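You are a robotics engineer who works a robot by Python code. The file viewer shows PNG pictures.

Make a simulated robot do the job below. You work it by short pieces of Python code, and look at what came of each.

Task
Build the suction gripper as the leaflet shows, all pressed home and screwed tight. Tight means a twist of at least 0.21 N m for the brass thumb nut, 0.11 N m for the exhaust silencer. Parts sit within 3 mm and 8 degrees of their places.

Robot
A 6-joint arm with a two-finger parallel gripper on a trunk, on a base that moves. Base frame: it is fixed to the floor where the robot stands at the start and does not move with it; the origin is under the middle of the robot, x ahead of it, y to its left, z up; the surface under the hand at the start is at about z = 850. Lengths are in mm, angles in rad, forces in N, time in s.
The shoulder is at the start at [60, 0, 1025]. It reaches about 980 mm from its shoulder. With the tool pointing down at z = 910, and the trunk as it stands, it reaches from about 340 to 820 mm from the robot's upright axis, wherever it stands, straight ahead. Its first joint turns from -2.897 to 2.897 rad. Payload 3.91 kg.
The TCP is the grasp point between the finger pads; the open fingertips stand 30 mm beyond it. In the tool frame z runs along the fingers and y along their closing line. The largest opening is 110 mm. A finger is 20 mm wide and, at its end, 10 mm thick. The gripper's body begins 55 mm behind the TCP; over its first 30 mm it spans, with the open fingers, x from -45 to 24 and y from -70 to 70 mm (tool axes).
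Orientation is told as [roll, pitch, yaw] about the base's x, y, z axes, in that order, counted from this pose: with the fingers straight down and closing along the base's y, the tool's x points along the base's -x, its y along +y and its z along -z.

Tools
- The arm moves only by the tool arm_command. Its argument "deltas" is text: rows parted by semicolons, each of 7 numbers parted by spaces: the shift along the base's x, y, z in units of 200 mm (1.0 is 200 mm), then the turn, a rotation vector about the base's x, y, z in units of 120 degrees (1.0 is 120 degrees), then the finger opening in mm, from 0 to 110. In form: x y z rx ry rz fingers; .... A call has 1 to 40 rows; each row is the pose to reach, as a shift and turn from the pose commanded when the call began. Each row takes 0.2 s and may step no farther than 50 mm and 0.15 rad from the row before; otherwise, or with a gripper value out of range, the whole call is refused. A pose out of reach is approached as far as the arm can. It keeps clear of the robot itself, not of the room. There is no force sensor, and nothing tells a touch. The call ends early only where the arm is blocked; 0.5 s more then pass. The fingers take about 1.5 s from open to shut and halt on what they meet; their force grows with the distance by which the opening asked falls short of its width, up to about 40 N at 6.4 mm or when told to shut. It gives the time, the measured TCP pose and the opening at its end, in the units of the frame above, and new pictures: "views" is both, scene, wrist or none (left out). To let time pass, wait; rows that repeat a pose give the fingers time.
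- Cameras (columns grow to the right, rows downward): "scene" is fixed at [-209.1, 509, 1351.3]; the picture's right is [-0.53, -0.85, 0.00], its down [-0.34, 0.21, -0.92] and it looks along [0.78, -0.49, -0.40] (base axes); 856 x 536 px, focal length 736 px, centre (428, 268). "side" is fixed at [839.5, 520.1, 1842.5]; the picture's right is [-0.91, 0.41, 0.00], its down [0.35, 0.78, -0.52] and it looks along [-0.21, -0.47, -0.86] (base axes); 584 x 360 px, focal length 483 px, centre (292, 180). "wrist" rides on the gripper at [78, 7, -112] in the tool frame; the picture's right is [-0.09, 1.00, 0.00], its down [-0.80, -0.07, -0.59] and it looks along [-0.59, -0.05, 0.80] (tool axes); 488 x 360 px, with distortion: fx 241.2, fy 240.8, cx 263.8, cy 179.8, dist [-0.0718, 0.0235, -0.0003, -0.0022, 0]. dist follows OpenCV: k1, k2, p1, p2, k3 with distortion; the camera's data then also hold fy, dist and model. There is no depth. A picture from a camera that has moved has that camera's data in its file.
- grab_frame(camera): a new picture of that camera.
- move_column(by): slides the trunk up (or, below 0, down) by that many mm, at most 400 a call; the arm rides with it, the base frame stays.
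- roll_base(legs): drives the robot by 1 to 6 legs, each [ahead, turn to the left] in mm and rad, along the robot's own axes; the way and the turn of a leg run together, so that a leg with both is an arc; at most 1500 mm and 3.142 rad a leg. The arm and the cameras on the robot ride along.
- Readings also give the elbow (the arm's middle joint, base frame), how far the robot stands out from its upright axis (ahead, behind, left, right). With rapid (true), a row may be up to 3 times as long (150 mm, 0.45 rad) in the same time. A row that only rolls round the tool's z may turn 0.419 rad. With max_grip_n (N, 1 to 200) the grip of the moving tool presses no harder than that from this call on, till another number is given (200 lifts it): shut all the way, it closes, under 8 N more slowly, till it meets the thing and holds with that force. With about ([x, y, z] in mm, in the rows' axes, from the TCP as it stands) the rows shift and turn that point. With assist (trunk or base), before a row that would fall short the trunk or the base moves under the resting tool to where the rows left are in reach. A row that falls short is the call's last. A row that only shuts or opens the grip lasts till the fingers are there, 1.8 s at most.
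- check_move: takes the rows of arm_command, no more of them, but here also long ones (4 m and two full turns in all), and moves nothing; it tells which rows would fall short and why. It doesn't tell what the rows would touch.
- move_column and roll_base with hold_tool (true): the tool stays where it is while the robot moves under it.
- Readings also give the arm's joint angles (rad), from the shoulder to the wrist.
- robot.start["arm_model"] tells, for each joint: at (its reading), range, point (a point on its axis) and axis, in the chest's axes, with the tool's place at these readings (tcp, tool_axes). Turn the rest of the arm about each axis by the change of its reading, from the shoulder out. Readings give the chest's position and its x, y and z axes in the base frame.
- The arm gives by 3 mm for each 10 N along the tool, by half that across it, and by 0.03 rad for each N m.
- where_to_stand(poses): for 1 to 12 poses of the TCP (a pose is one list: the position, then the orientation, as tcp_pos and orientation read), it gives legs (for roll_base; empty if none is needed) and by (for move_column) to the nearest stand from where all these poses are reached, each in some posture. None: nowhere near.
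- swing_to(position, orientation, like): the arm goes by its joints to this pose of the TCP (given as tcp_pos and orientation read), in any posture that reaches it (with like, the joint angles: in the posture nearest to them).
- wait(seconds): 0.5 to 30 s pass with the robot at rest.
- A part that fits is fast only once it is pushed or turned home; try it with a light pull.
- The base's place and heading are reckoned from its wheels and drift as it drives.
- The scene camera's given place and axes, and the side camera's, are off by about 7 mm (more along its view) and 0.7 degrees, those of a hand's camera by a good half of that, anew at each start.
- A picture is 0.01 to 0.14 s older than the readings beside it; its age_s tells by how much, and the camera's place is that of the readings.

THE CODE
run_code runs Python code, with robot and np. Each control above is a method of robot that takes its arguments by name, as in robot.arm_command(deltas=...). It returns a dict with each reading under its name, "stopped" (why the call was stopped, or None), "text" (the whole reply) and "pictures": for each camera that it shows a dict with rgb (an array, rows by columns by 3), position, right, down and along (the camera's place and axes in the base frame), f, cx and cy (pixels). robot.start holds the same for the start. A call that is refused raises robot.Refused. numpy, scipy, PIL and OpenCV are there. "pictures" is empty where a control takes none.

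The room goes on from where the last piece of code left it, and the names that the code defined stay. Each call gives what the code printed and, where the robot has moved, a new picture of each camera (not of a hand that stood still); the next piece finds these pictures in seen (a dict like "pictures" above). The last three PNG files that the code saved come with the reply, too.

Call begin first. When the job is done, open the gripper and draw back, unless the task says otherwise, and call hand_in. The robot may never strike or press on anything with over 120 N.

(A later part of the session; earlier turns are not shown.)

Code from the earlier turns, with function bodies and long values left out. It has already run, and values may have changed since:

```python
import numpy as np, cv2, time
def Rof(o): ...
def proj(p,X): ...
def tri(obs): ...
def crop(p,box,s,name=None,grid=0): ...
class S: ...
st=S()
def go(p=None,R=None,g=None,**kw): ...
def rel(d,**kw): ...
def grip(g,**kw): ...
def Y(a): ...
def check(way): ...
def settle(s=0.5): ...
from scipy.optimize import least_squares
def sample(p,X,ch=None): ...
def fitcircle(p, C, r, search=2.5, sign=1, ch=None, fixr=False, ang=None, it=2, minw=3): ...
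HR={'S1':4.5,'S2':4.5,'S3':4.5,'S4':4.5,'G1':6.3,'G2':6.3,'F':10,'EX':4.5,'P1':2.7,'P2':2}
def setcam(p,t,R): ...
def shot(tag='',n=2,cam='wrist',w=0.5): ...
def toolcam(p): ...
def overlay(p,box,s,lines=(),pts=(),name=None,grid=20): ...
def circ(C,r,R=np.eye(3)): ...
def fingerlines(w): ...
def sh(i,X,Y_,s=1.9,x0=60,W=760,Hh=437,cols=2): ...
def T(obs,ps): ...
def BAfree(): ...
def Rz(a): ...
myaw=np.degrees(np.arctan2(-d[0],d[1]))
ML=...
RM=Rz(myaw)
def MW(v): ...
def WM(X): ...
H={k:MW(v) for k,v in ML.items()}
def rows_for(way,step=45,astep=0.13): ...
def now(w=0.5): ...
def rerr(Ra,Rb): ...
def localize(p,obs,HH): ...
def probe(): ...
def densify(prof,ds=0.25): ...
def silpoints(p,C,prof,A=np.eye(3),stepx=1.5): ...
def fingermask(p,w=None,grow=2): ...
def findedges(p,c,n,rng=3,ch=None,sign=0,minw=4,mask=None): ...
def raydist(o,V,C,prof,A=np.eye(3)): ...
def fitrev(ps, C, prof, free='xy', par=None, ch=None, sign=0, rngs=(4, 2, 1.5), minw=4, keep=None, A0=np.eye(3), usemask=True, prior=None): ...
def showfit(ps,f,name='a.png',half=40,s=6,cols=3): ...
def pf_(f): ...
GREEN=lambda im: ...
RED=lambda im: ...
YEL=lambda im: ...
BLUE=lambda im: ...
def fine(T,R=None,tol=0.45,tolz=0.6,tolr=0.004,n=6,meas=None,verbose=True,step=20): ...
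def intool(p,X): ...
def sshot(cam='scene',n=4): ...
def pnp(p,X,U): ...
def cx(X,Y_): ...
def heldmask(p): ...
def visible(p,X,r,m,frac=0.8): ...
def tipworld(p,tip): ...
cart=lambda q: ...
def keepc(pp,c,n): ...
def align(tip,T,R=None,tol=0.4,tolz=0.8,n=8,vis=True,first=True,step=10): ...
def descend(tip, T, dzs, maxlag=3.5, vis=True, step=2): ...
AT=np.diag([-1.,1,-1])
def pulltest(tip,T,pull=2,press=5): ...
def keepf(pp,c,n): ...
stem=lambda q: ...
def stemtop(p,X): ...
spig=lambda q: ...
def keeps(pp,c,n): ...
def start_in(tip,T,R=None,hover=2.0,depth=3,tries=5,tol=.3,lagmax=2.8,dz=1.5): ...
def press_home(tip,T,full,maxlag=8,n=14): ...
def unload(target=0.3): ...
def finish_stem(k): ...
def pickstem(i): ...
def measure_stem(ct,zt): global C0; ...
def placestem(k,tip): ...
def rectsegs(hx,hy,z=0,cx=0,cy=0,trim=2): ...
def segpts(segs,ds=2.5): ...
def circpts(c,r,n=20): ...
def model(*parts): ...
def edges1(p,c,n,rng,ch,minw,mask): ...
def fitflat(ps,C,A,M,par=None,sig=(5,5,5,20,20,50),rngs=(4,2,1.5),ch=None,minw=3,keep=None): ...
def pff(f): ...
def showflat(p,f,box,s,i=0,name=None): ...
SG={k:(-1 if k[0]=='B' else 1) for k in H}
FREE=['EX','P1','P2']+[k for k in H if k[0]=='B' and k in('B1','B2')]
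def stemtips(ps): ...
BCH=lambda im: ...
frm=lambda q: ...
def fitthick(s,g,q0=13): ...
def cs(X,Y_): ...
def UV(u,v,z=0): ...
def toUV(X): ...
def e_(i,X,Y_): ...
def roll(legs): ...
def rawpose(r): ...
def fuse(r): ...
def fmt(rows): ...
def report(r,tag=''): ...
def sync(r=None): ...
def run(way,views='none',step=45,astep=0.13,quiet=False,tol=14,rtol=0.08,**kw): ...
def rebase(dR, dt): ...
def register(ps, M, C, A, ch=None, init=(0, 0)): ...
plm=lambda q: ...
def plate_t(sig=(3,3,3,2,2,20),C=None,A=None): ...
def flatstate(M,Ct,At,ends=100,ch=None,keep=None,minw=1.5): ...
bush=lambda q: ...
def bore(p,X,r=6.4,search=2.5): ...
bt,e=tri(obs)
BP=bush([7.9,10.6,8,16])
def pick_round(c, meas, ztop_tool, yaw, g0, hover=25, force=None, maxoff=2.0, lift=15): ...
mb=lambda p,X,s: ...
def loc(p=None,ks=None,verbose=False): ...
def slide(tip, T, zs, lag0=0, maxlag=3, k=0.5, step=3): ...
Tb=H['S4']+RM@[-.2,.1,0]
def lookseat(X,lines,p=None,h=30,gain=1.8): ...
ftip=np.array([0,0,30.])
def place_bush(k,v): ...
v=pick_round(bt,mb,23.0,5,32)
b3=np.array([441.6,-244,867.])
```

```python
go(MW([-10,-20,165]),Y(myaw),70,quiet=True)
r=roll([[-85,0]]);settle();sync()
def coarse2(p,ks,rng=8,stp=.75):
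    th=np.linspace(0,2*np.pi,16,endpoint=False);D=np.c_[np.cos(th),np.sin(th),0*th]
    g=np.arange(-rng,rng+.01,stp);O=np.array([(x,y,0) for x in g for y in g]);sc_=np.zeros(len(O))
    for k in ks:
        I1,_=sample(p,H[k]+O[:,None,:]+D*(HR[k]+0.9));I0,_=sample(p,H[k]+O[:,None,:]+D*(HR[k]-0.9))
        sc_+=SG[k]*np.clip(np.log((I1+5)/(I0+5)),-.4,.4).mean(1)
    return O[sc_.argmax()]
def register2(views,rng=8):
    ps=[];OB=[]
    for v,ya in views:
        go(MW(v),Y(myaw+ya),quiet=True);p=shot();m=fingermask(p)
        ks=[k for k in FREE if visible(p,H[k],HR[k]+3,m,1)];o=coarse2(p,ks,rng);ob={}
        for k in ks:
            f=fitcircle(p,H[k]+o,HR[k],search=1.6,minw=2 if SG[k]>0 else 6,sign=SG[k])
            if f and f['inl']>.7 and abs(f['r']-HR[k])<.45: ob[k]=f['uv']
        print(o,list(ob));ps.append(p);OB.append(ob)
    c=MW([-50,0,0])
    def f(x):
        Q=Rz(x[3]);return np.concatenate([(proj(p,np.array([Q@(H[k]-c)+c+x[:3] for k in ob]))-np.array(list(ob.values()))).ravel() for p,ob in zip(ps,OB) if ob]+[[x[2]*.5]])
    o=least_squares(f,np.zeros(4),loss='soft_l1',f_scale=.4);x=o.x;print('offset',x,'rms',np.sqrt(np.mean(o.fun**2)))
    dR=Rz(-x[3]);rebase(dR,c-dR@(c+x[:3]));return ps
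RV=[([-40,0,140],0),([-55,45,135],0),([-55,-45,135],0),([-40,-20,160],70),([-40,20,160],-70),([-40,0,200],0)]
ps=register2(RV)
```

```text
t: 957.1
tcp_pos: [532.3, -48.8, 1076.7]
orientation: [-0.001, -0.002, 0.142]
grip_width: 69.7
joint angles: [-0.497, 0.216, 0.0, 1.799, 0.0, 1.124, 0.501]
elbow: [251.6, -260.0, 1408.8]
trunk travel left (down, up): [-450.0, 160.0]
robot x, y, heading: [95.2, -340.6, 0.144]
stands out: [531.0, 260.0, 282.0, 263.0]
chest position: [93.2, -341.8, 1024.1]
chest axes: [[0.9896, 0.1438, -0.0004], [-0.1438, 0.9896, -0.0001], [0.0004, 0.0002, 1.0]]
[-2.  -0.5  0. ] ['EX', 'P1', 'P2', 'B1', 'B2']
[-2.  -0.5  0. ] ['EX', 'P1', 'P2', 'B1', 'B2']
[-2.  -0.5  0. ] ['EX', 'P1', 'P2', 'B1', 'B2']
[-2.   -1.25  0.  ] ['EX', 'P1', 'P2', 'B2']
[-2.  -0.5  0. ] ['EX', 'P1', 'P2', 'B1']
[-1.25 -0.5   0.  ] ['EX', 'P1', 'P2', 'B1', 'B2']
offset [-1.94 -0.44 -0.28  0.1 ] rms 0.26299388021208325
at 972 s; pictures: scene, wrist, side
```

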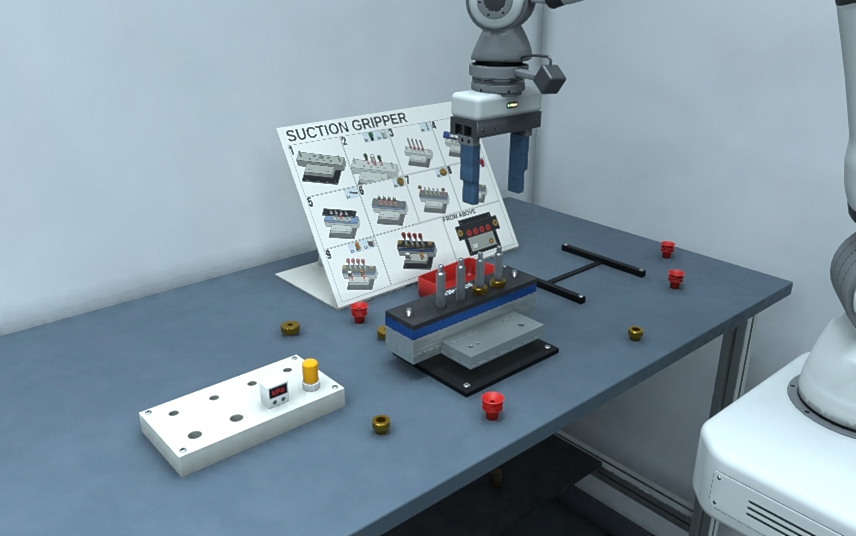

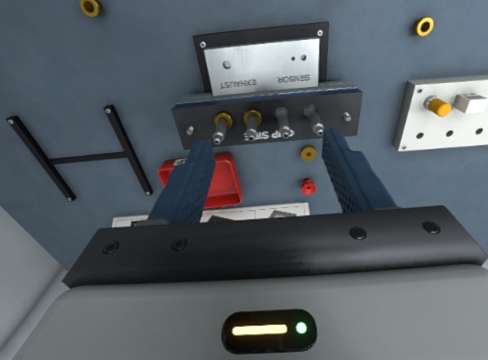

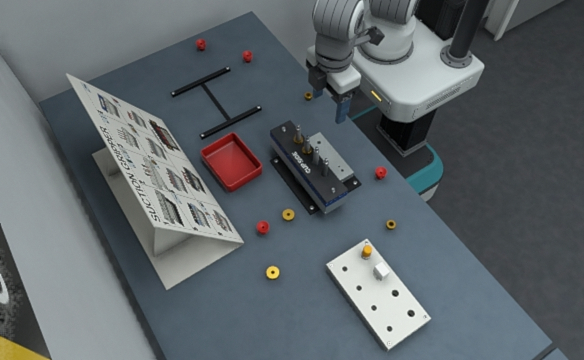

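```python
def survey_round(c,meas,yaws,h=65,back=10,g=40):
    obs=[]
    for ya in yaws:
        R=Y(ya);go(np.array(c,float)+[0,0,h]+R[:,0]*back,R,g,quiet=True,step=35);p=shot(n=2)
        f=meas(p,c,4);obs.append((p,f['uv']));c=f['C'];print('  ',f['C'],round(f['r'],2),f['inl'])
    X,e=tri(obs);print('surveyed',X,e);return X
go([450,-244,1040],Y(0),40,quiet=True)
c=survey_round(b3,mb,[20,-40,-100]);assert abs(c[2]-867)<2.5
v=pick_round(c,mb,23.0,-81,32)
place_bush('S2',v)
```

```text
[ 442.85 -243.9   867.  ] 6.07 1.0
   [ 441.59 -244.29  867.  ] 6.1 0.9791666666666666
   [ 442.12 -243.86  867.  ] 6.08 1.0
surveyed [ 442.08 -243.99  867.32] [0.56, 0.62, 0.26]
fine 3 at [ 443.2  -243.23  925.15] err [ 1.12  0.76 -0.17] rot [ 0.3 -5.4 -0.3]
seen [ 442.99 -244.05  867.32] 6.09 1.0
fine 5 at [ 442.01 -244.38  890.12] err [-0.98 -0.33 -0.2 ] rot [-6.7 -0.7  0.5]
in tool [ 0.71  0.14 22.8 ] 6.13 1.0
gripped [ 0.72  0.08 22.52] 20.4 6.14
lifted [ 0.78  0.05 22.52] 20.4 6.1
align 6 tip err [-0.27  0.46 -0.05] rot [4.7 4.2 2. ]
  tip [-0.2  -0.57 79.15] lag 0.2 3 side [-0.2 -0.5]
  tip [ 0.07 -0.31 73.82] lag -0.2 3 side [-0.  -0.5]
  tip [-0.05  0.24 71.5 ] lag -0.5 3 side [-0.1 -0.1]
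  tip [ 0.07  0.31 70.14] lag 0.1 3 side [ 0.  -0.1]
  tip [ 0.25  0.47 68.43] lag 0.4 3 side [0.2 0.2]
  tip [-0.28 -0.24 66.23] lag 0.2 3 side [-0.2 -0.2]
  tip [ 0.57 -0.33 62.42] lag 0.4 3 side [ 0.6 -0.4]
  tip [ 0.2  -0.03 54.42] lag 0.4 3 side [ 0.4 -0.3]
  tip [ 0.63  0.64 42.74] lag 0.7 3 side [0.9 0.4]
  tip [-0.43  0.05 30.2 ] lag 0.2 3 side [0.1 0.1]
  tip [ 0.55 -0.42 25.22] lag 0.2 3 side [ 0.9 -0.3]
  tip [ 0.02 -0.88 23.51] lag 0.5 3 side [ 0.7 -1. ]
  tip [-0.    0.41 21.49] lag -0.0 3 side [0.5 0. ]
  tip [ 0.01  0.59 20.58] lag 0.6 3 side [0.5 0.4]
  tip [-0.5   0.08 17.98] lag -0.5 3 side [0.  0.1]
  tip rel [-0.08  0.33 16.53] lag -0.0 read z 967.0 g 20.4 rot [-0.  0. -2.]
  tip rel [-0.23  0.54 16.62] lag 2.1 read z 967.1 g 20.4 rot [-0.  0. -3.]
  tip rel [-0.3   0.48 16.25] lag 3.7 read z 966.6 g 20.4 rot [-0.  0. -3.]
  tip rel [-0.31  0.48 16.19] lag 5.6 read z 966.6 g 20.4 rot [-0.  0. -3.]
  tip rel [-0.24  0.51 16.45] lag 7.9 read z 966.9 g 20.4 rot [ 0. -0. -3.]
end z 16.44575606492731
Traceback (most recent call last):
  File "code94", line 11, in <module>
    place_bush('S2',v)
    ~~~~~~~~~~^^^^^^^^
  File "code91", line 12, in place_bush
    z=(tipworld(st.pic,tip)-Tb)[2];print('end z',z);assert z<16.3
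                                                           ^^^^^^
AssertionError
at 1033 s; pictures: scene, wrist, side
```

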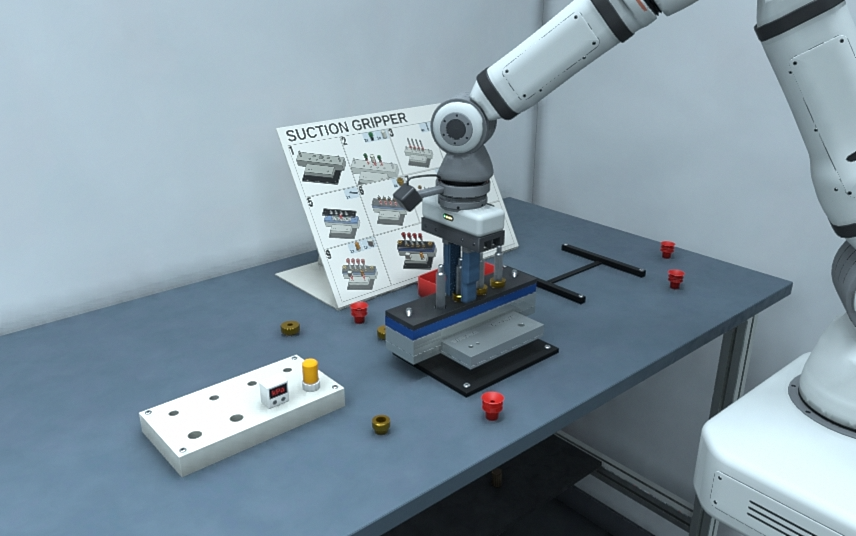

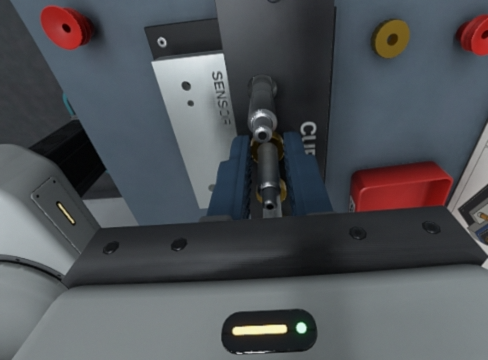

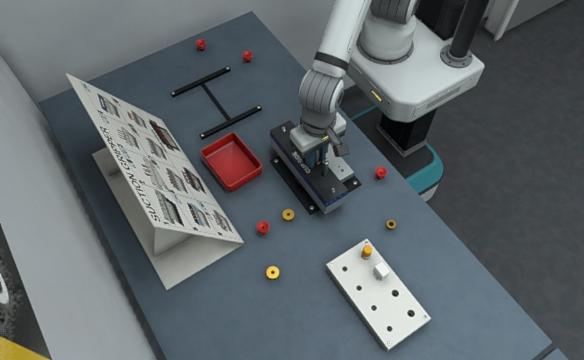

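```python
unload(.5);grip(28,quiet=True);st.held=None
rel([0,0,75],step=12,quiet=True);rel([0,0,25],quiet=True)
go(MW([-50,-10,135]),Y(myaw),80,quiet=True)
go(MW([-62,-10,85]),Rof([0,np.radians(-35),np.radians(myaw)]),step=15)
L=[]
for k in('S2','S3','S4'): L+=[circ(H[k]+[0,0,21.8],10.6),(circ(H[k]+[0,0,31],10.6),1)]
p,s=lookseat(H['S3']+[0,0,26],L,h=72)
```

```text
t 1041.0 tcp [486.2 -38.4 996.6] yaw 8.7 g 79.9 err [ 1.9  1.6 -0.2] rerr [ 2. -5. -0.] 
loc ['EX', 'P1', 'P2'] [-1.3  -0.07  0.04  0.59  0.15 -0.73] 0.40388881171384355
at 1042 s; pictures: scene, wrist, side, a.png
```

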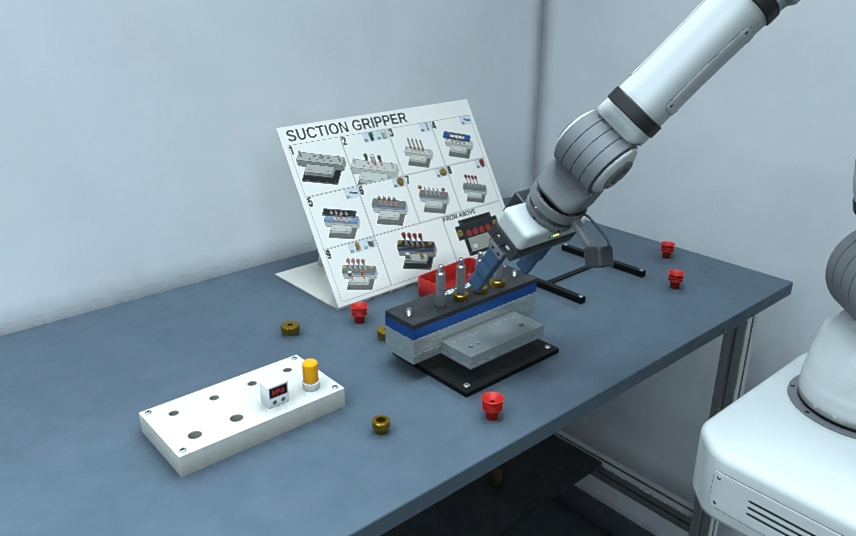

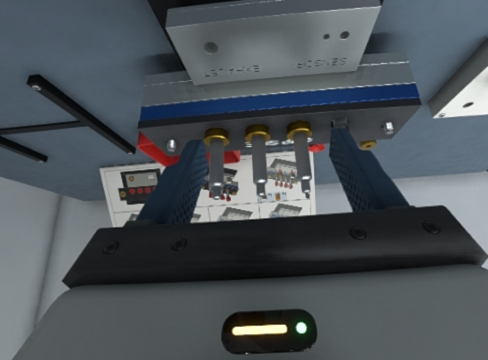

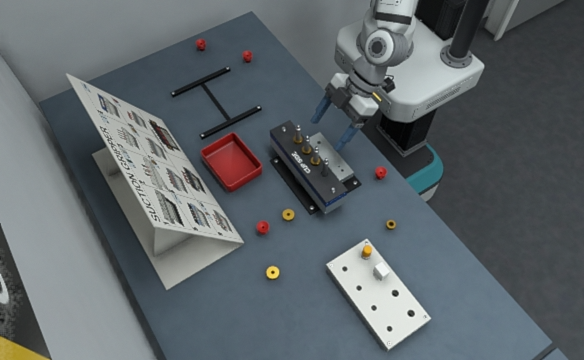

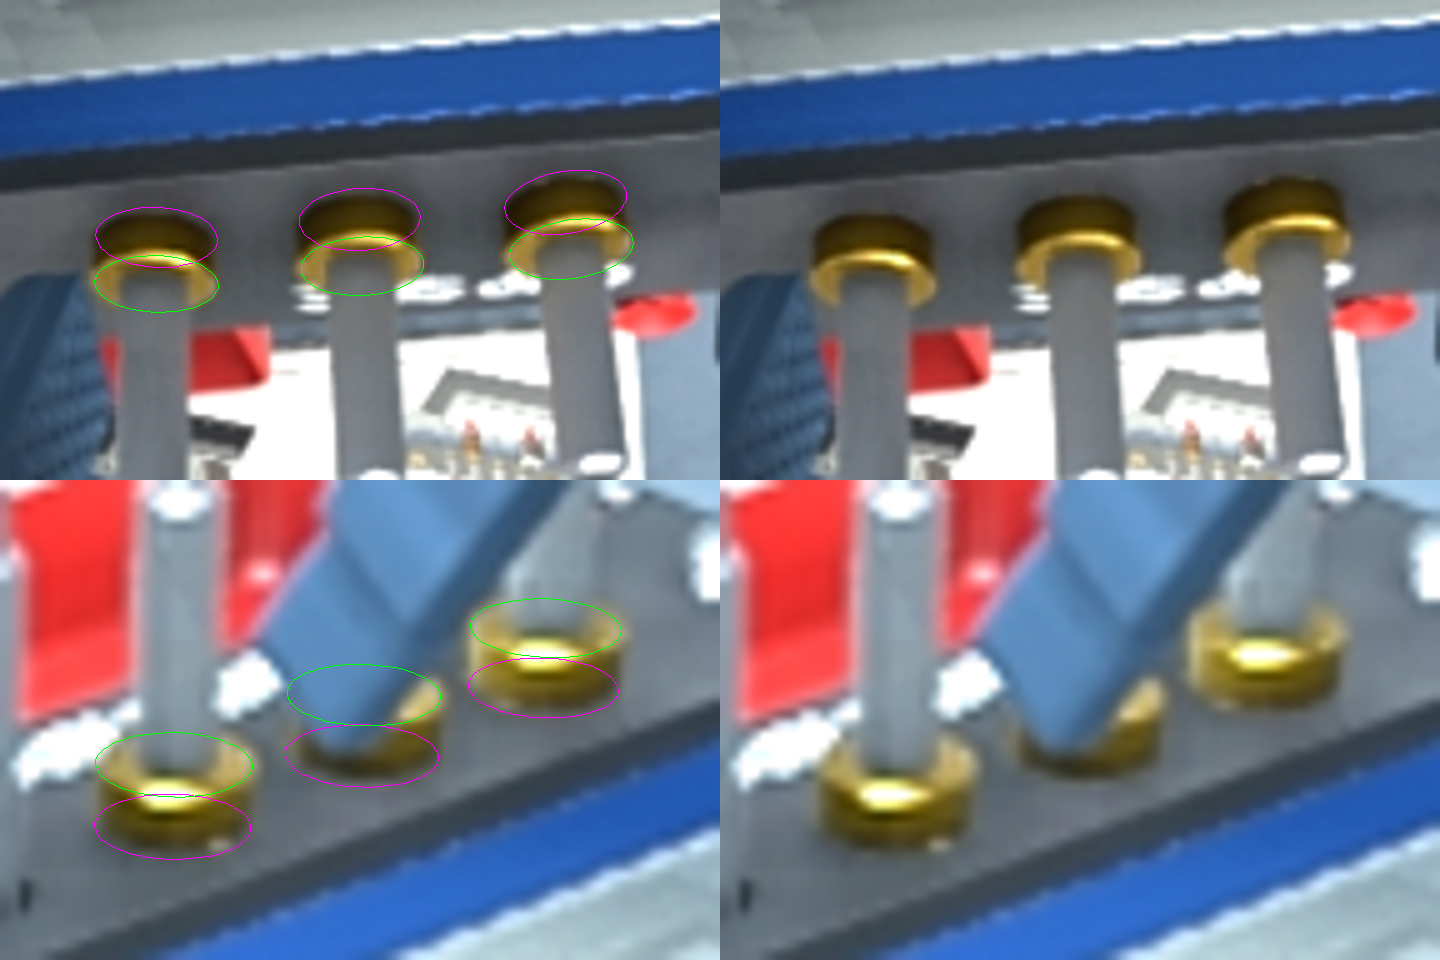

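```python
go(MW([-70,-10,135]),Y(myaw),40,step=15,quiet=True)
go([435,180,1030],Y(10),40,quiet=True)
c=survey_round([434.6,179.8,867.3],mb,[40,-20,-80],h=70);assert abs(c[2]-867)<2.5
v=pick_round(c,mb,23.0,-81,32)
def place_bush(k,v):
    y=ML[k][1]
    go([st.p[0],st.p[1],1065],quiet=True)
    go(MW([0,y,153]),Y(myaw-90),quiet=True);go(MW([0,y,130]),step=10,quiet=True)
    st.held=(v+[0,0,16],AT,BP);tip=v*[1,0,1]+[0,0,16.1];Tb=H[k]+RM@[-.2,.1,0]
    align(tip,Tb+[0,0,85],Y(myaw-90),tol=.6,step=4)
    lag0=st.pic['t'][2]-st.p[2]
    ok=slide(tip,Tb,[79,74,72,70,68,66,62,54,42,30,25,23,21.5,20,18.5],lag0);assert ok
    descend(tip,Tb,[2,2,2,2,2,2,2,2],maxlag=7+lag0)
    z=(tipworld(st.pic,tip)-Tb)[2];print('end z',z);assert z<17
    unload(lag0+.5);grip(28,quiet=True);st.held=None
    rel([0,0,75],step=12,quiet=True);rel([0,0,25],quiet=True)
place_bush('S1',v)
```

```text
[436.59 179.7  867.3 ] 6.08 1.0
   [436.02 179.35 867.3 ] 6.08 1.0
   [437.19 179.84 867.3 ] 6.09 1.0
surveyed [436.8  179.53 866.62] [0.35, 0.56, 0.42]
fine 3 at [436.8  179.31 924.41] err [-0.   -0.22 -0.21] rot [-2.6 -0.2 -0.6]
seen [437.37 179.06 866.62] 6.15 0.9791666666666666
fine 4 at [437.29 178.53 890.1 ] err [-0.08 -0.53  0.49] rot [ 4.3  2.  -1.2]
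in tool [ 0.19 -0.12 23.49] 6.22 1.0
gripped [-0.17  0.07 23.78] 20.3 6.21
lifted [-0.26  0.02 23.78] 20.3 6.14
align 4 tip err [-0.12  0.43 -0.08] rot [4.2 2.5 2.3]
  tip [-0.08 -0.48 79.62] lag 0.6 3 side [-0.1 -0.4]
  tip [ 0.01 -0.3  75.23] lag 1.2 3 side [ 0.  -0.5]
  tip [ 0.13 -0.25 72.86] lag 0.9 3 side [ 0.2 -0.6]
  tip [ 0.97 -0.93 70.41] lag 0.4 3 side [ 1.  -1.3]
  tip [-0.16 -0.71 68.82] lag 0.8 3 side [ 0.4 -1.5]
  tip [ 0.6   0.13 66.72] lag 0.7 3 side [ 1. -1.]
  tip [-0.28  0.88 63.55] lag 1.5 3 side [ 0.4 -0.2]
  tip [-1.47  0.75 55.19] lag 1.2 3 side [-0.9  0.1]
  tip [ 0.54  0.07 43.48] lag 1.5 3 side [ 0.4 -0.2]
  tip [ 0.83  1.03 30.45] lag 0.4 3 side [0.9 0.8]
  tip [ 0.76  0.8  26.3 ] lag 1.3 3 side [1.3 1.1]
  tip [-0.58  0.51 23.87] lag 0.9 3 side [0.3 1.2]
  tip [ 0.37  0.07 22.62] lag 1.1 3 side [1. 1.]
  tip [-0.13 -0.08 22.07] lag 2.1 3 side [0.6 0.9]
  tip [-0.18 -0.2  21.85] lag 3.4 3 side [0.5 0.6]
Traceback (most recent call last):
  File "code96", line 18, in <module>
    place_bush('S1',v)
    ~~~~~~~~~~^^^^^^^^
  File "code96", line 13, in place_bush
    ok=slide(tip,Tb,[79,74,72,70,68,66,62,54,42,30,25,23,21.5,20,18.5],lag0);assert ok
                                                                                    ^^
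AssertionError
at 1096 s; pictures: scene, wrist, side
```

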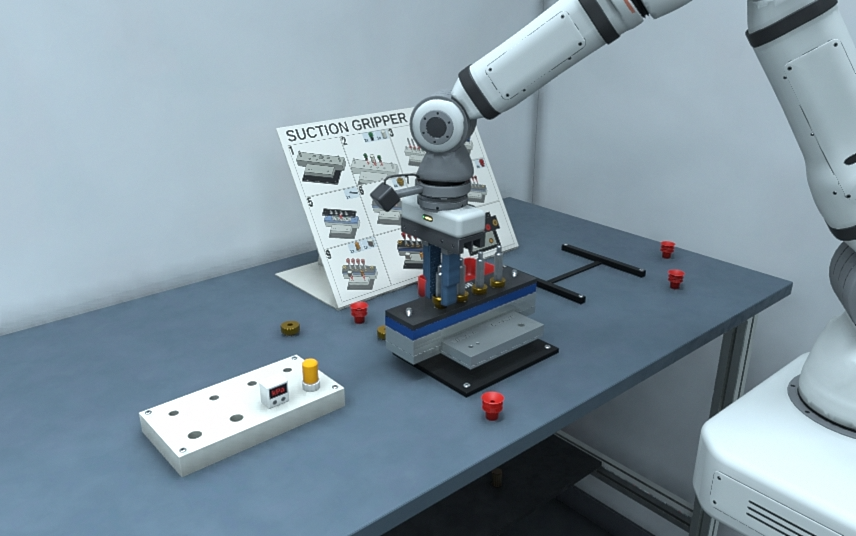

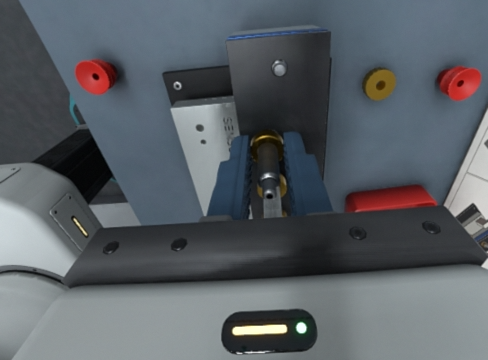

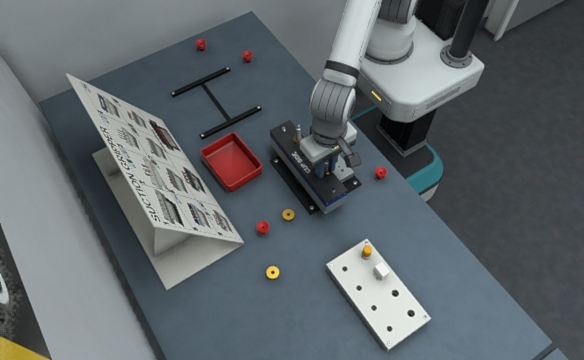

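```python
tip=v*[1,0,1]+[0,0,16.1];Tb=H['S1']+RM@[-.2,.1,0]
p=loc(verbose=True);print(RM.T@(tipworld(p,tip)-Tb),p['t']-st.p)
rel([0,0,p['t'][2]-st.p[2]+1.5],step=3,quiet=True,tol=25)
p=loc(verbose=True);print(RM.T@(tipworld(p,tip)-Tb),p['t']-st.p,rerr(p['R'],st.R)*1000)
crop(p,(144,60,384,300),4,'a.png')
```

```text
loc ['P1', 'P2', 'B1'] [-1.1  -0.22 -0.11 -0.12 -0.1   0.01] 0.05876967071579414
[-0.16 -0.22 21.9 ] [0.45 0.65 3.32]
loc ['P1', 'P2', 'B1'] [-1.92  0.12  0.05  0.02  0.2   0.12] 0.06094730274849292
[-0.9  -0.92 24.15] [-0.1   0.02  0.74] [4.13 2.7  3.14]
at 1097 s; pictures: scene, wrist, side, a.png
```

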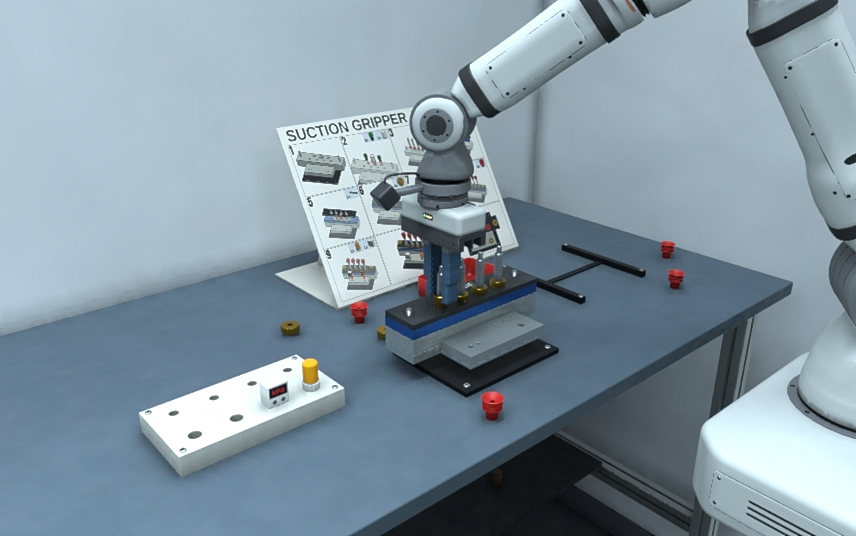

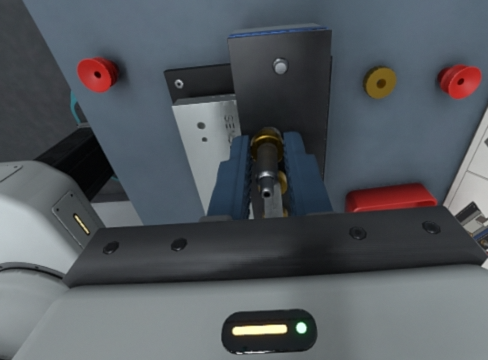

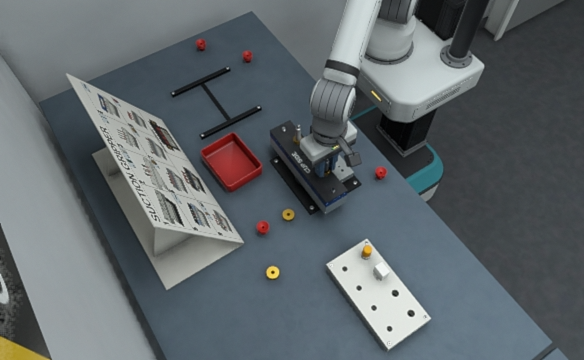

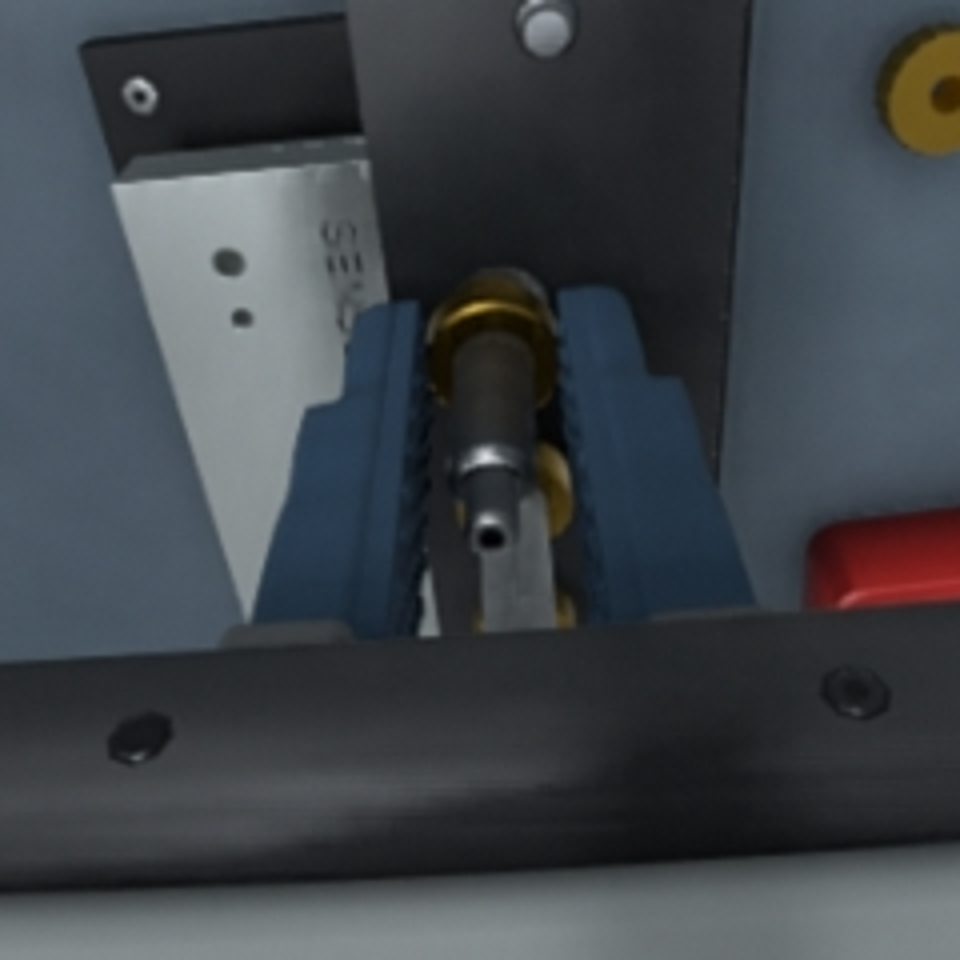

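```python
rel(RM@[.3,1.2,0],quiet=True);p=loc();print(RM.T@(tipworld(p,tip)-Tb),RM.T@(p['t']-st.p))
ok=descend(tip,Tb,[1.5,1.5,1.5,1.5],maxlag=2.8);print(ok)
```

```text
[-0.71  0.45 23.82] [-0.16  0.27  0.42]
  tip rel [ 0.29  0.1  23.24] lag 1.3 read z 974.7 g 20.3 rot [3. 3. 2.]
  tip rel [ 0.4   0.08 22.61] lag 2.2 read z 974.5 g 20.3 rot [6. 2. 2.]
  tip rel [ 0.41  0.12 22.62] lag 3.7 read z 974.5 g 20.3 rot [7. 1. 2.]
False
at 1101 s; pictures: scene, wrist, side
```

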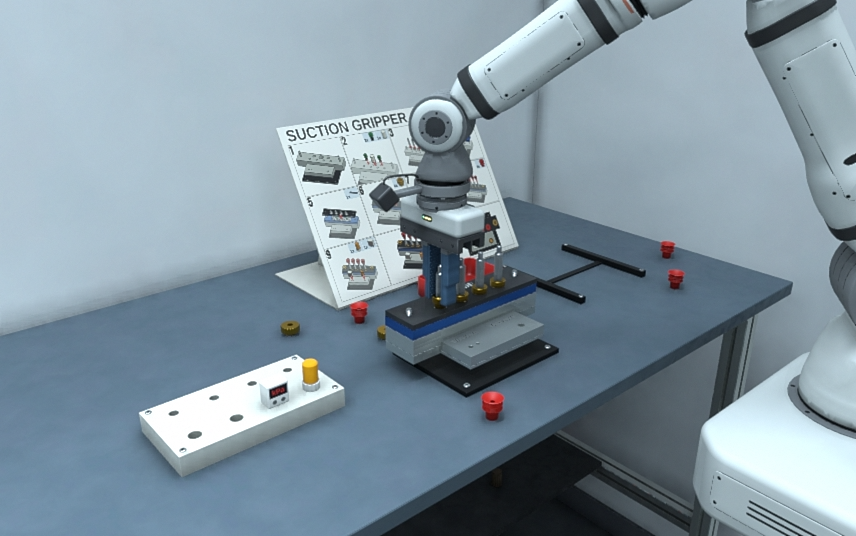

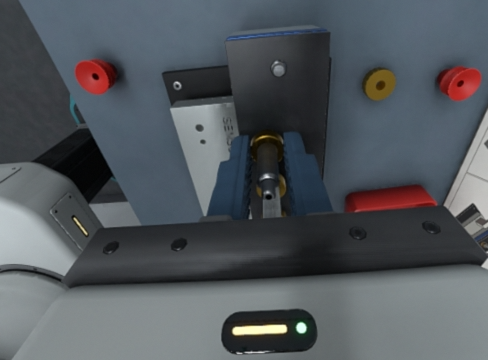

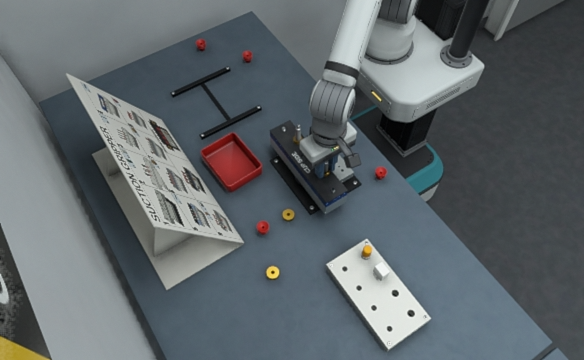

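```python
rel([0,0,3.7+1],step=3,quiet=True,tol=25);p=loc();print(RM.T@(tipworld(p,tip)-Tb),RM.T@(p['t']-st.p))
e=RM.T@(tipworld(p,tip)-Tb)
rel(RM@[-.9-e[0],0-e[1],0],quiet=True);p=loc();print(RM.T@(tipworld(p,tip)-Tb),RM.T@(p['t']-st.p))
ok=descend(tip,Tb,[1.5,1.5,1.5,1.5],maxlag=2.8);print(ok)
```

```text
[ 0.33 -0.11 23.63] [ 0.82 -0.33  0.03]
[-0.51  0.09 24.95] [ 1.15 -0.28  1.34]
  tip rel [-1.41 -0.3  21.95] lag -0.2 read z 973.6 g 20.3 rot [3. 1. 3.]
  tip rel [-1.29 -0.19 22.13] lag 1.5 read z 973.8 g 20.3 rot [4. 2. 3.]
  tip rel [-1.26 -0.31 21.81] lag 2.7 read z 973.3 g 20.3 rot [4. 3. 2.]
  tip rel [-1.24 -0.2  21.84] lag 4.2 read z 973.4 g 20.3 rot [2. 1. 3.]
False
at 1107 s; pictures: scene, wrist, side
```

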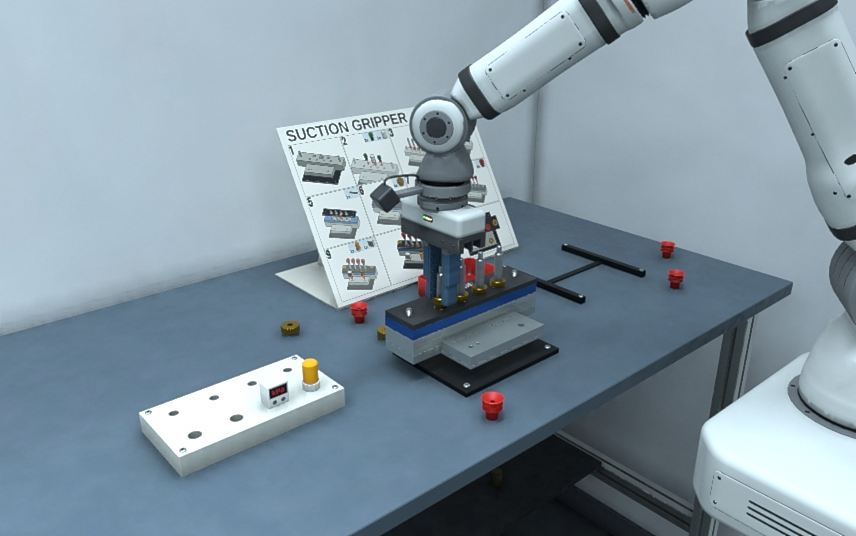

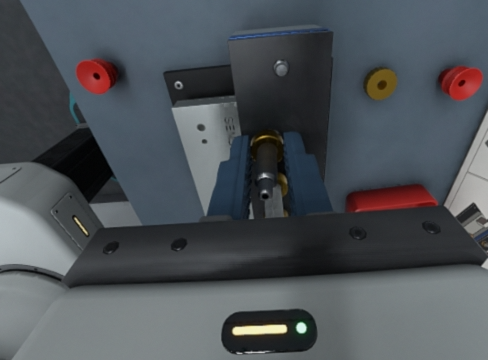

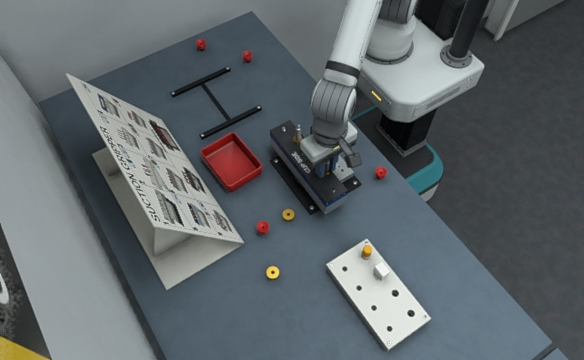

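```python
def rep():
    p=loc();e=RM.T@(tipworld(p,tip)-Tb);print(e,RM.T@(p['t']-st.p));return e
rel([0,0,2.5],step=3,quiet=True,tol=25);rep()
for d in ([.8,.6,0],[0,.7,0],[0,.7,0]):
    rel(RM@d,quiet=True);e=rep()
    if e[2]<21.2: break
```

```text
[-1.28 -0.26 21.72] [ 0.39 -0.52  1.62]
[-0.87  0.4  22.31] [ 0.1  -0.53  2.21]
[ 0.04  1.12 22.28] [ 1.02 -0.45  2.18]
[-0.02  1.04 22.21] [ 0.87 -1.18  2.1 ]
at 1111 s; pictures: scene, wrist, side
```

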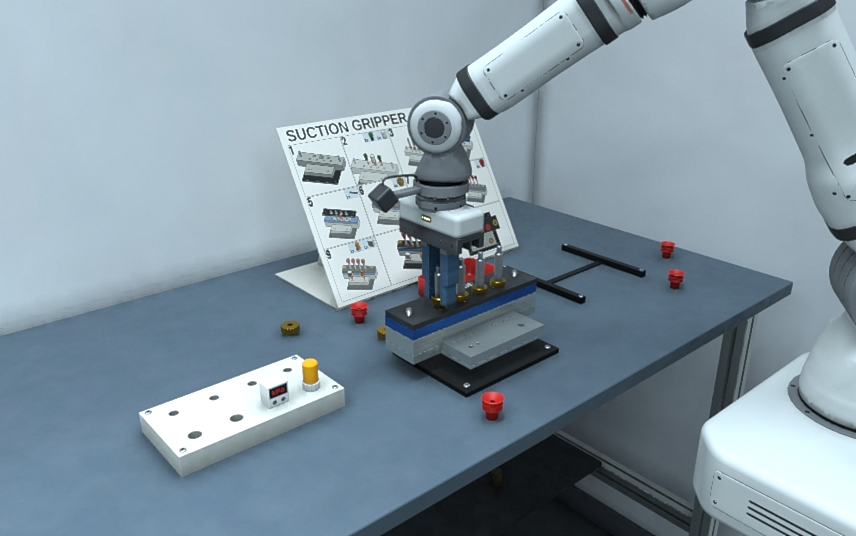

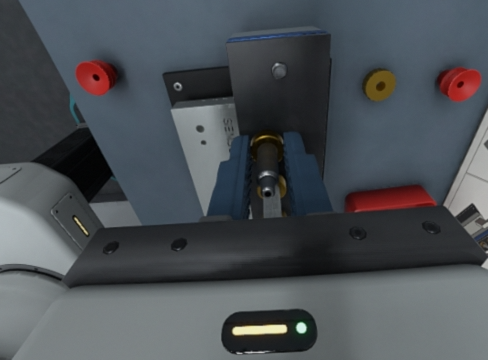

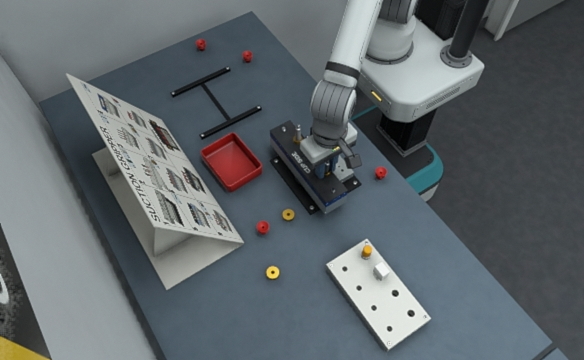

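```python
for d in ([-.6,-1.5,0],[0,-.7,0],[0,-.7,0],[0,-.7,0]):
    rel(RM@d,quiet=True);e=rep()
    if e[2]<21.2: break
```

```text
[-0.13  0.97 22.09] [1.22 0.1  1.99]
[-0.9   0.13 22.1 ] [ 0.53 -0.15  2.  ]
[-0.99 -0.06 22.09] [0.48 0.4  1.98]
[-1.19 -0.55 22.11] [0.27 0.6  2.  ]
at 1115 s; pictures: scene, wrist, side
```

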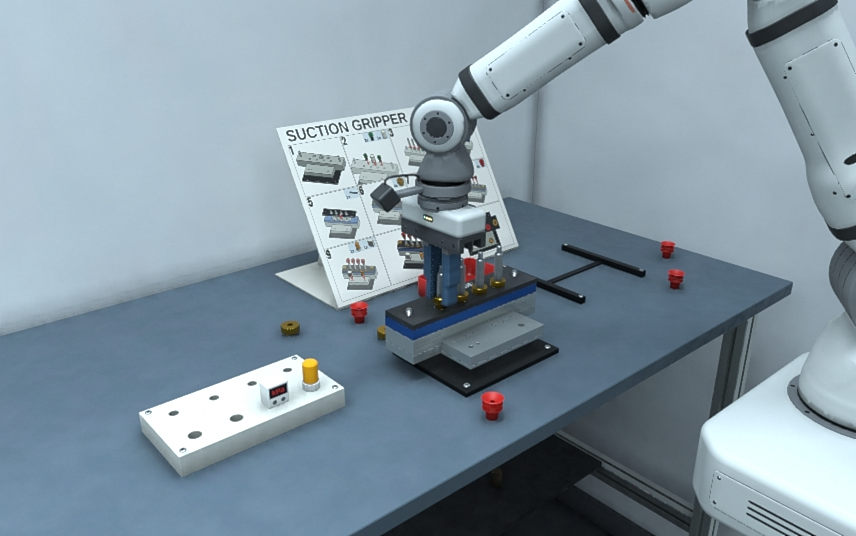

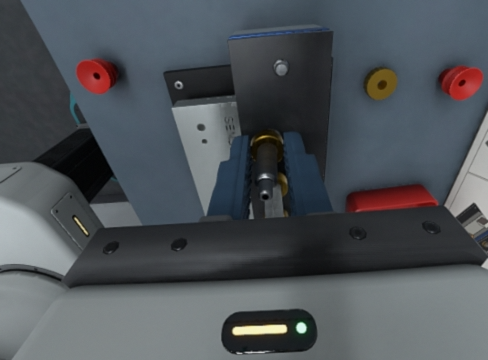

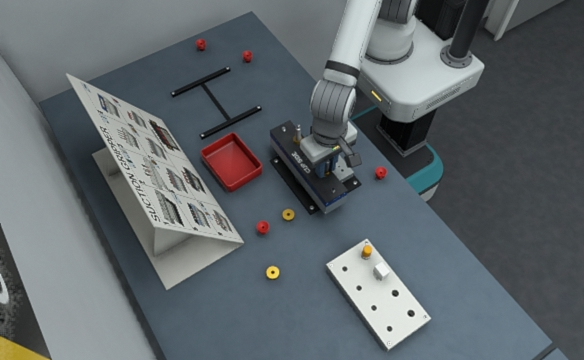

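```python
rel([0,0,24],step=4,quiet=True,tol=25);p=loc(shot(n=6),verbose=True);print(RM.T@(tipworld(p,tip)-Tb),RM.T@(p['t']-st.p))
s=sshot(n=10)
q=dict(p);q['rgb']=np.clip(p['rgb']*2.,0,255).astype(np.uint8)
crop(q,(225,100,315,210),9,'a.png',grid=10)
u=proj(s,MW([0,54,40]));q=dict(s);q['rgb']=np.clip(s['rgb']*2.,0,255).astype(np.uint8)
crop(q,(u[0]-40,u[1]-50,u[0]+40,u[1]+30),11,'b.png',grid=10)
print(BP)
```

```text
loc ['P1', 'P2', 'B1'] [-1.45 -0.53 -0.15 -0.2  -0.02  0.09] 0.09439111189086187
[-0.89 -0.55 44.34] [0.64 0.71 0.24]
[(7.300000000000001, 0), (7.9, 0.6), (7.9, 8), (10.6, 8.01), (10.6, 15.2), (9.799999999999999, 16)]
at 1117 s; pictures: scene, wrist, side, a.png, b.png
```

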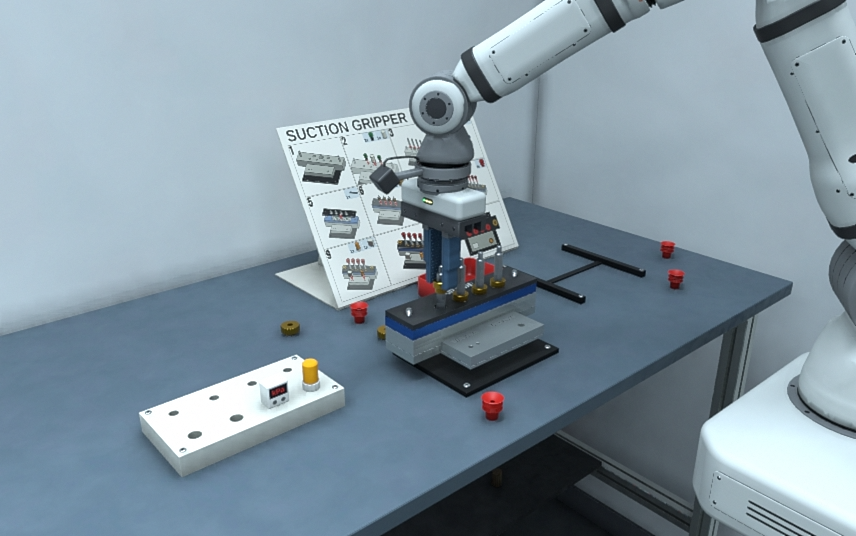

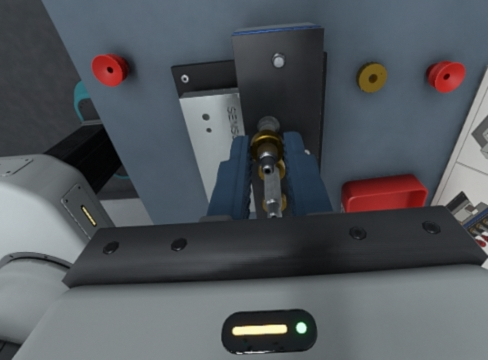

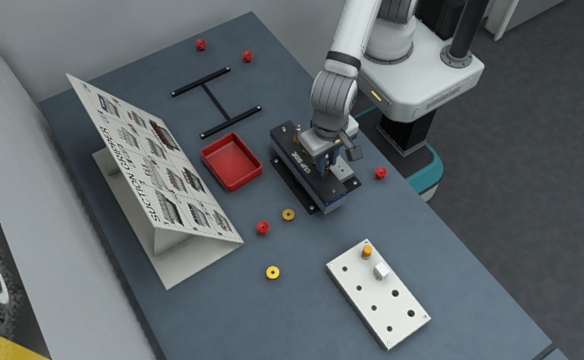

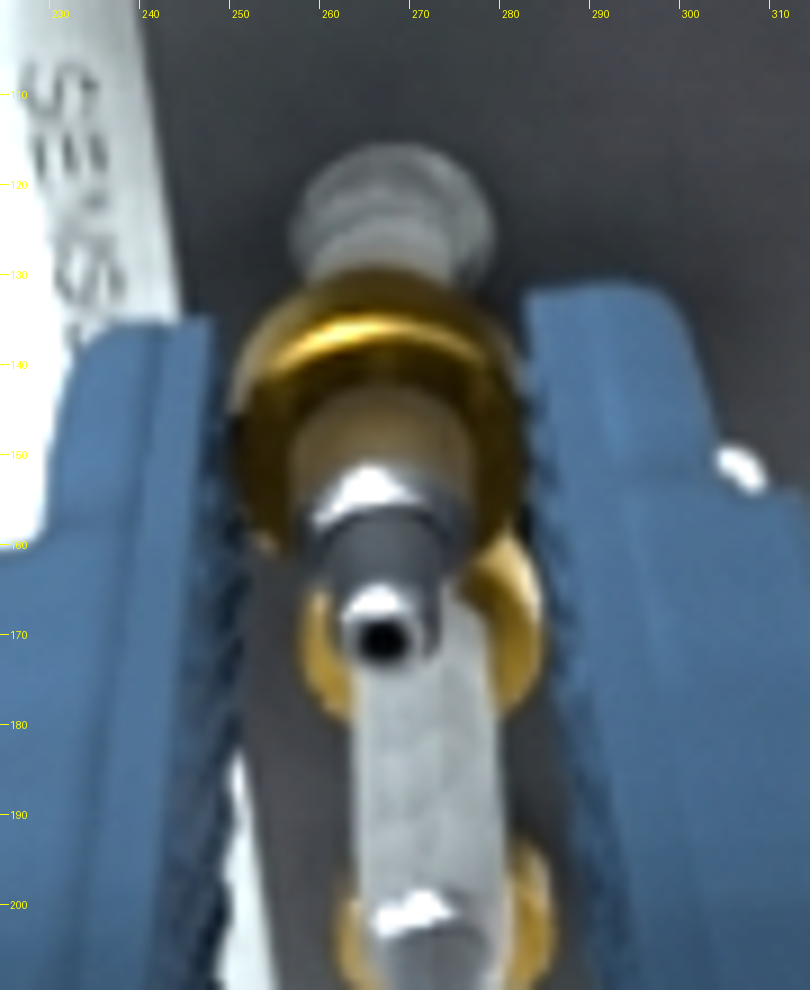

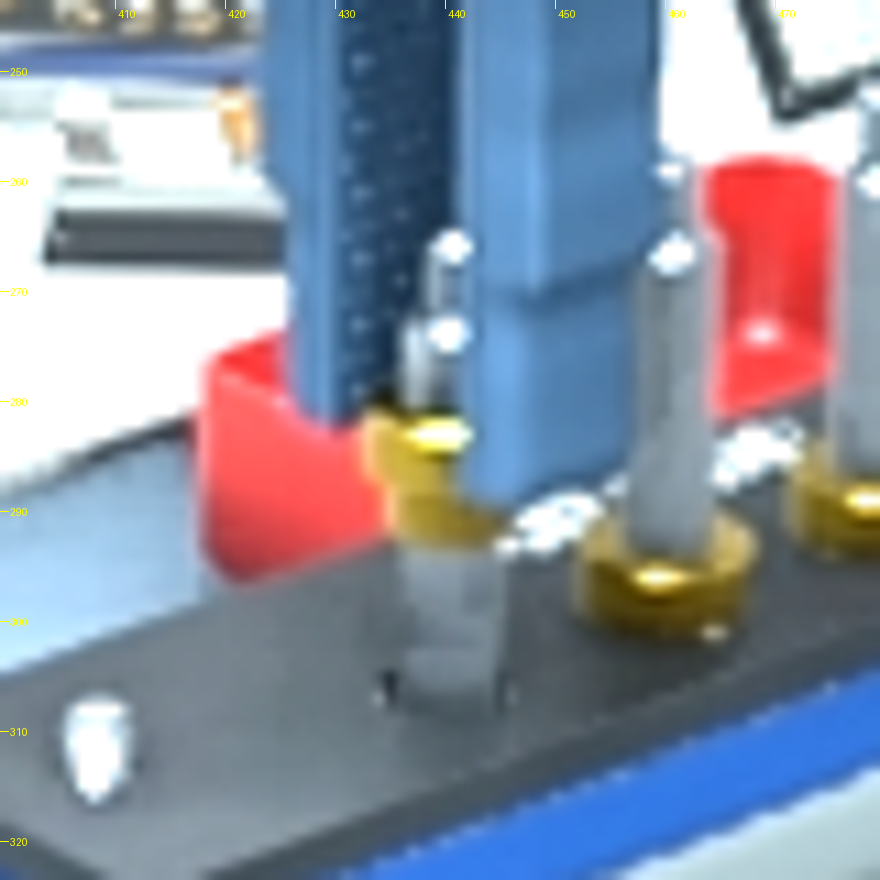

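```python
for r0,fx in ((8.2,False),(8.2,True),(8.5,True),(8.8,True)):
    f=fitcircle(p,MW([0,54,22]),r0,search=1.5,sign=-1,ang=(-5,200),fixr=fx,it=3,minw=2)
    print(WM(f['C']),f['r'],f['inl'],f['med'])
print('tip',WM(tipworld(p,tip)))
f=fitrev([p],tipworld(p,tip),BP,free='xyz',ch=YEL,rngs=(2,1.5));pf_(f);print(WM(f['C']))
f2=stemtop(p,MW([0,54,82.3]));print(WM(f2['C']),f2['r'])
lines=[circ(MW([0,54,22]),8.2),circ(MW([0,54,22]),6),circ(tipworld(p,tip),7.9),circ(tipworld(p,tip)+[0,0,8],10.6),circ(tipworld(p,tip)+[0,0,16],10.6),circ(tipworld(p,tip)+[0,0,16],6)]
q=dict(p);q['rgb']=np.clip(p['rgb']*2.,0,255).astype(np.uint8)
overlay(q,(240,105,295,180),13,lines,grid=0).save('a.png')
```

```text
[ 0.5  53.45 22.  ] 8.494453895674708 0.95 0.05145151879629406
[ 0.6  53.81 22.  ] 8.2 0.85 0.054060630807899024
[ 0.5  53.45 22.  ] 8.5 0.95 0.04894966698670977
[ 0.5  53.08 22.  ] 8.8 0.85 0.1320602254613199
tip [-1.09 53.55 44.34]
C [534.09  35.05 962.34] tilt [0. 0.] par [] n 26 inl 0.77 med 0.15
[-1.34 56.53 50.54]
[-1.28 53.54 82.3 ] 1.6048115828323832
at 1117 s; pictures: a.png
```

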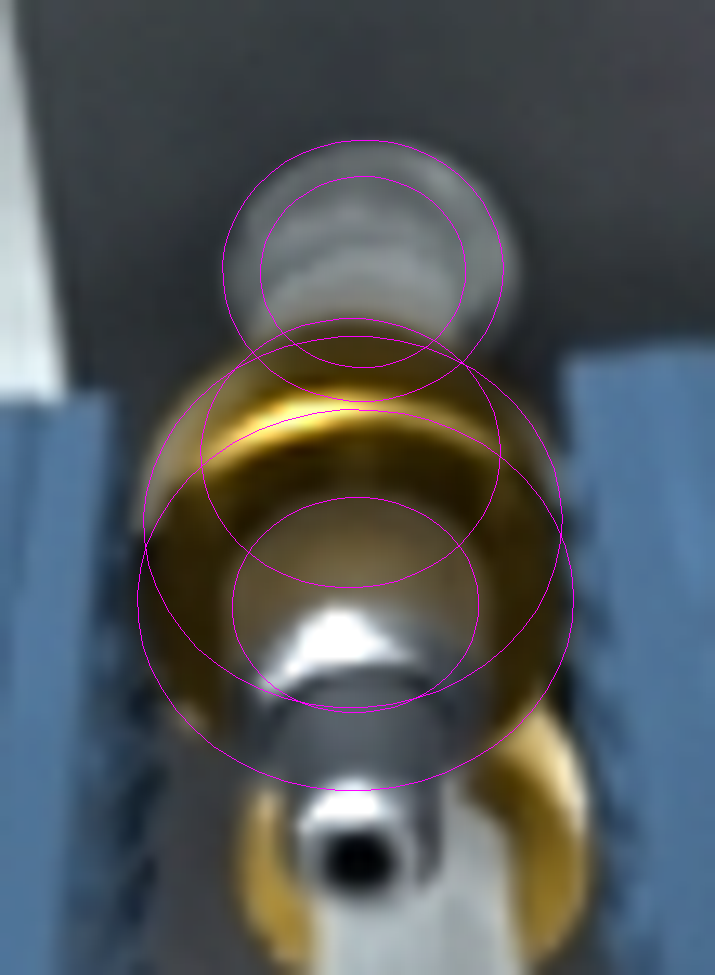

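```python
Tb=MW([.45,53.5,0])
ok=slide(tip,Tb,[34,27,24.5,23.5,22.5,21.3,20,18.5],.4,k=.7);print(ok)
```

```text
tip [-0.64 -0.72 34.04] lag 0.0 3 side [ 0.4 -0.1]
  tip [-0.66 -0.68 27.53] lag 0.5 3 side [-0.  -0.5]
  tip [-0.5  -0.68 24.19] lag -0.3 3 side [-0.3 -1. ]
  tip [ 0.35  0.2  24.15] lag 0.7 3 side [ 0.2 -0.6]
  tip [-0.3   1.01 22.94] lag 0.4 3 side [-0.2  0.4]
  tip [ 0.36  0.71 22.61] lag 1.3 3 side [0.2 0.8]
  tip [-0.61 -0.9  20.18] lag 0.2 3 side [-0.5 -0.4]
  tip [-0.45 -0.64 19.21] lag 0.7 3 side [-0.8 -0.7]
True
at 1126 s; pictures: scene, wrist, side
```

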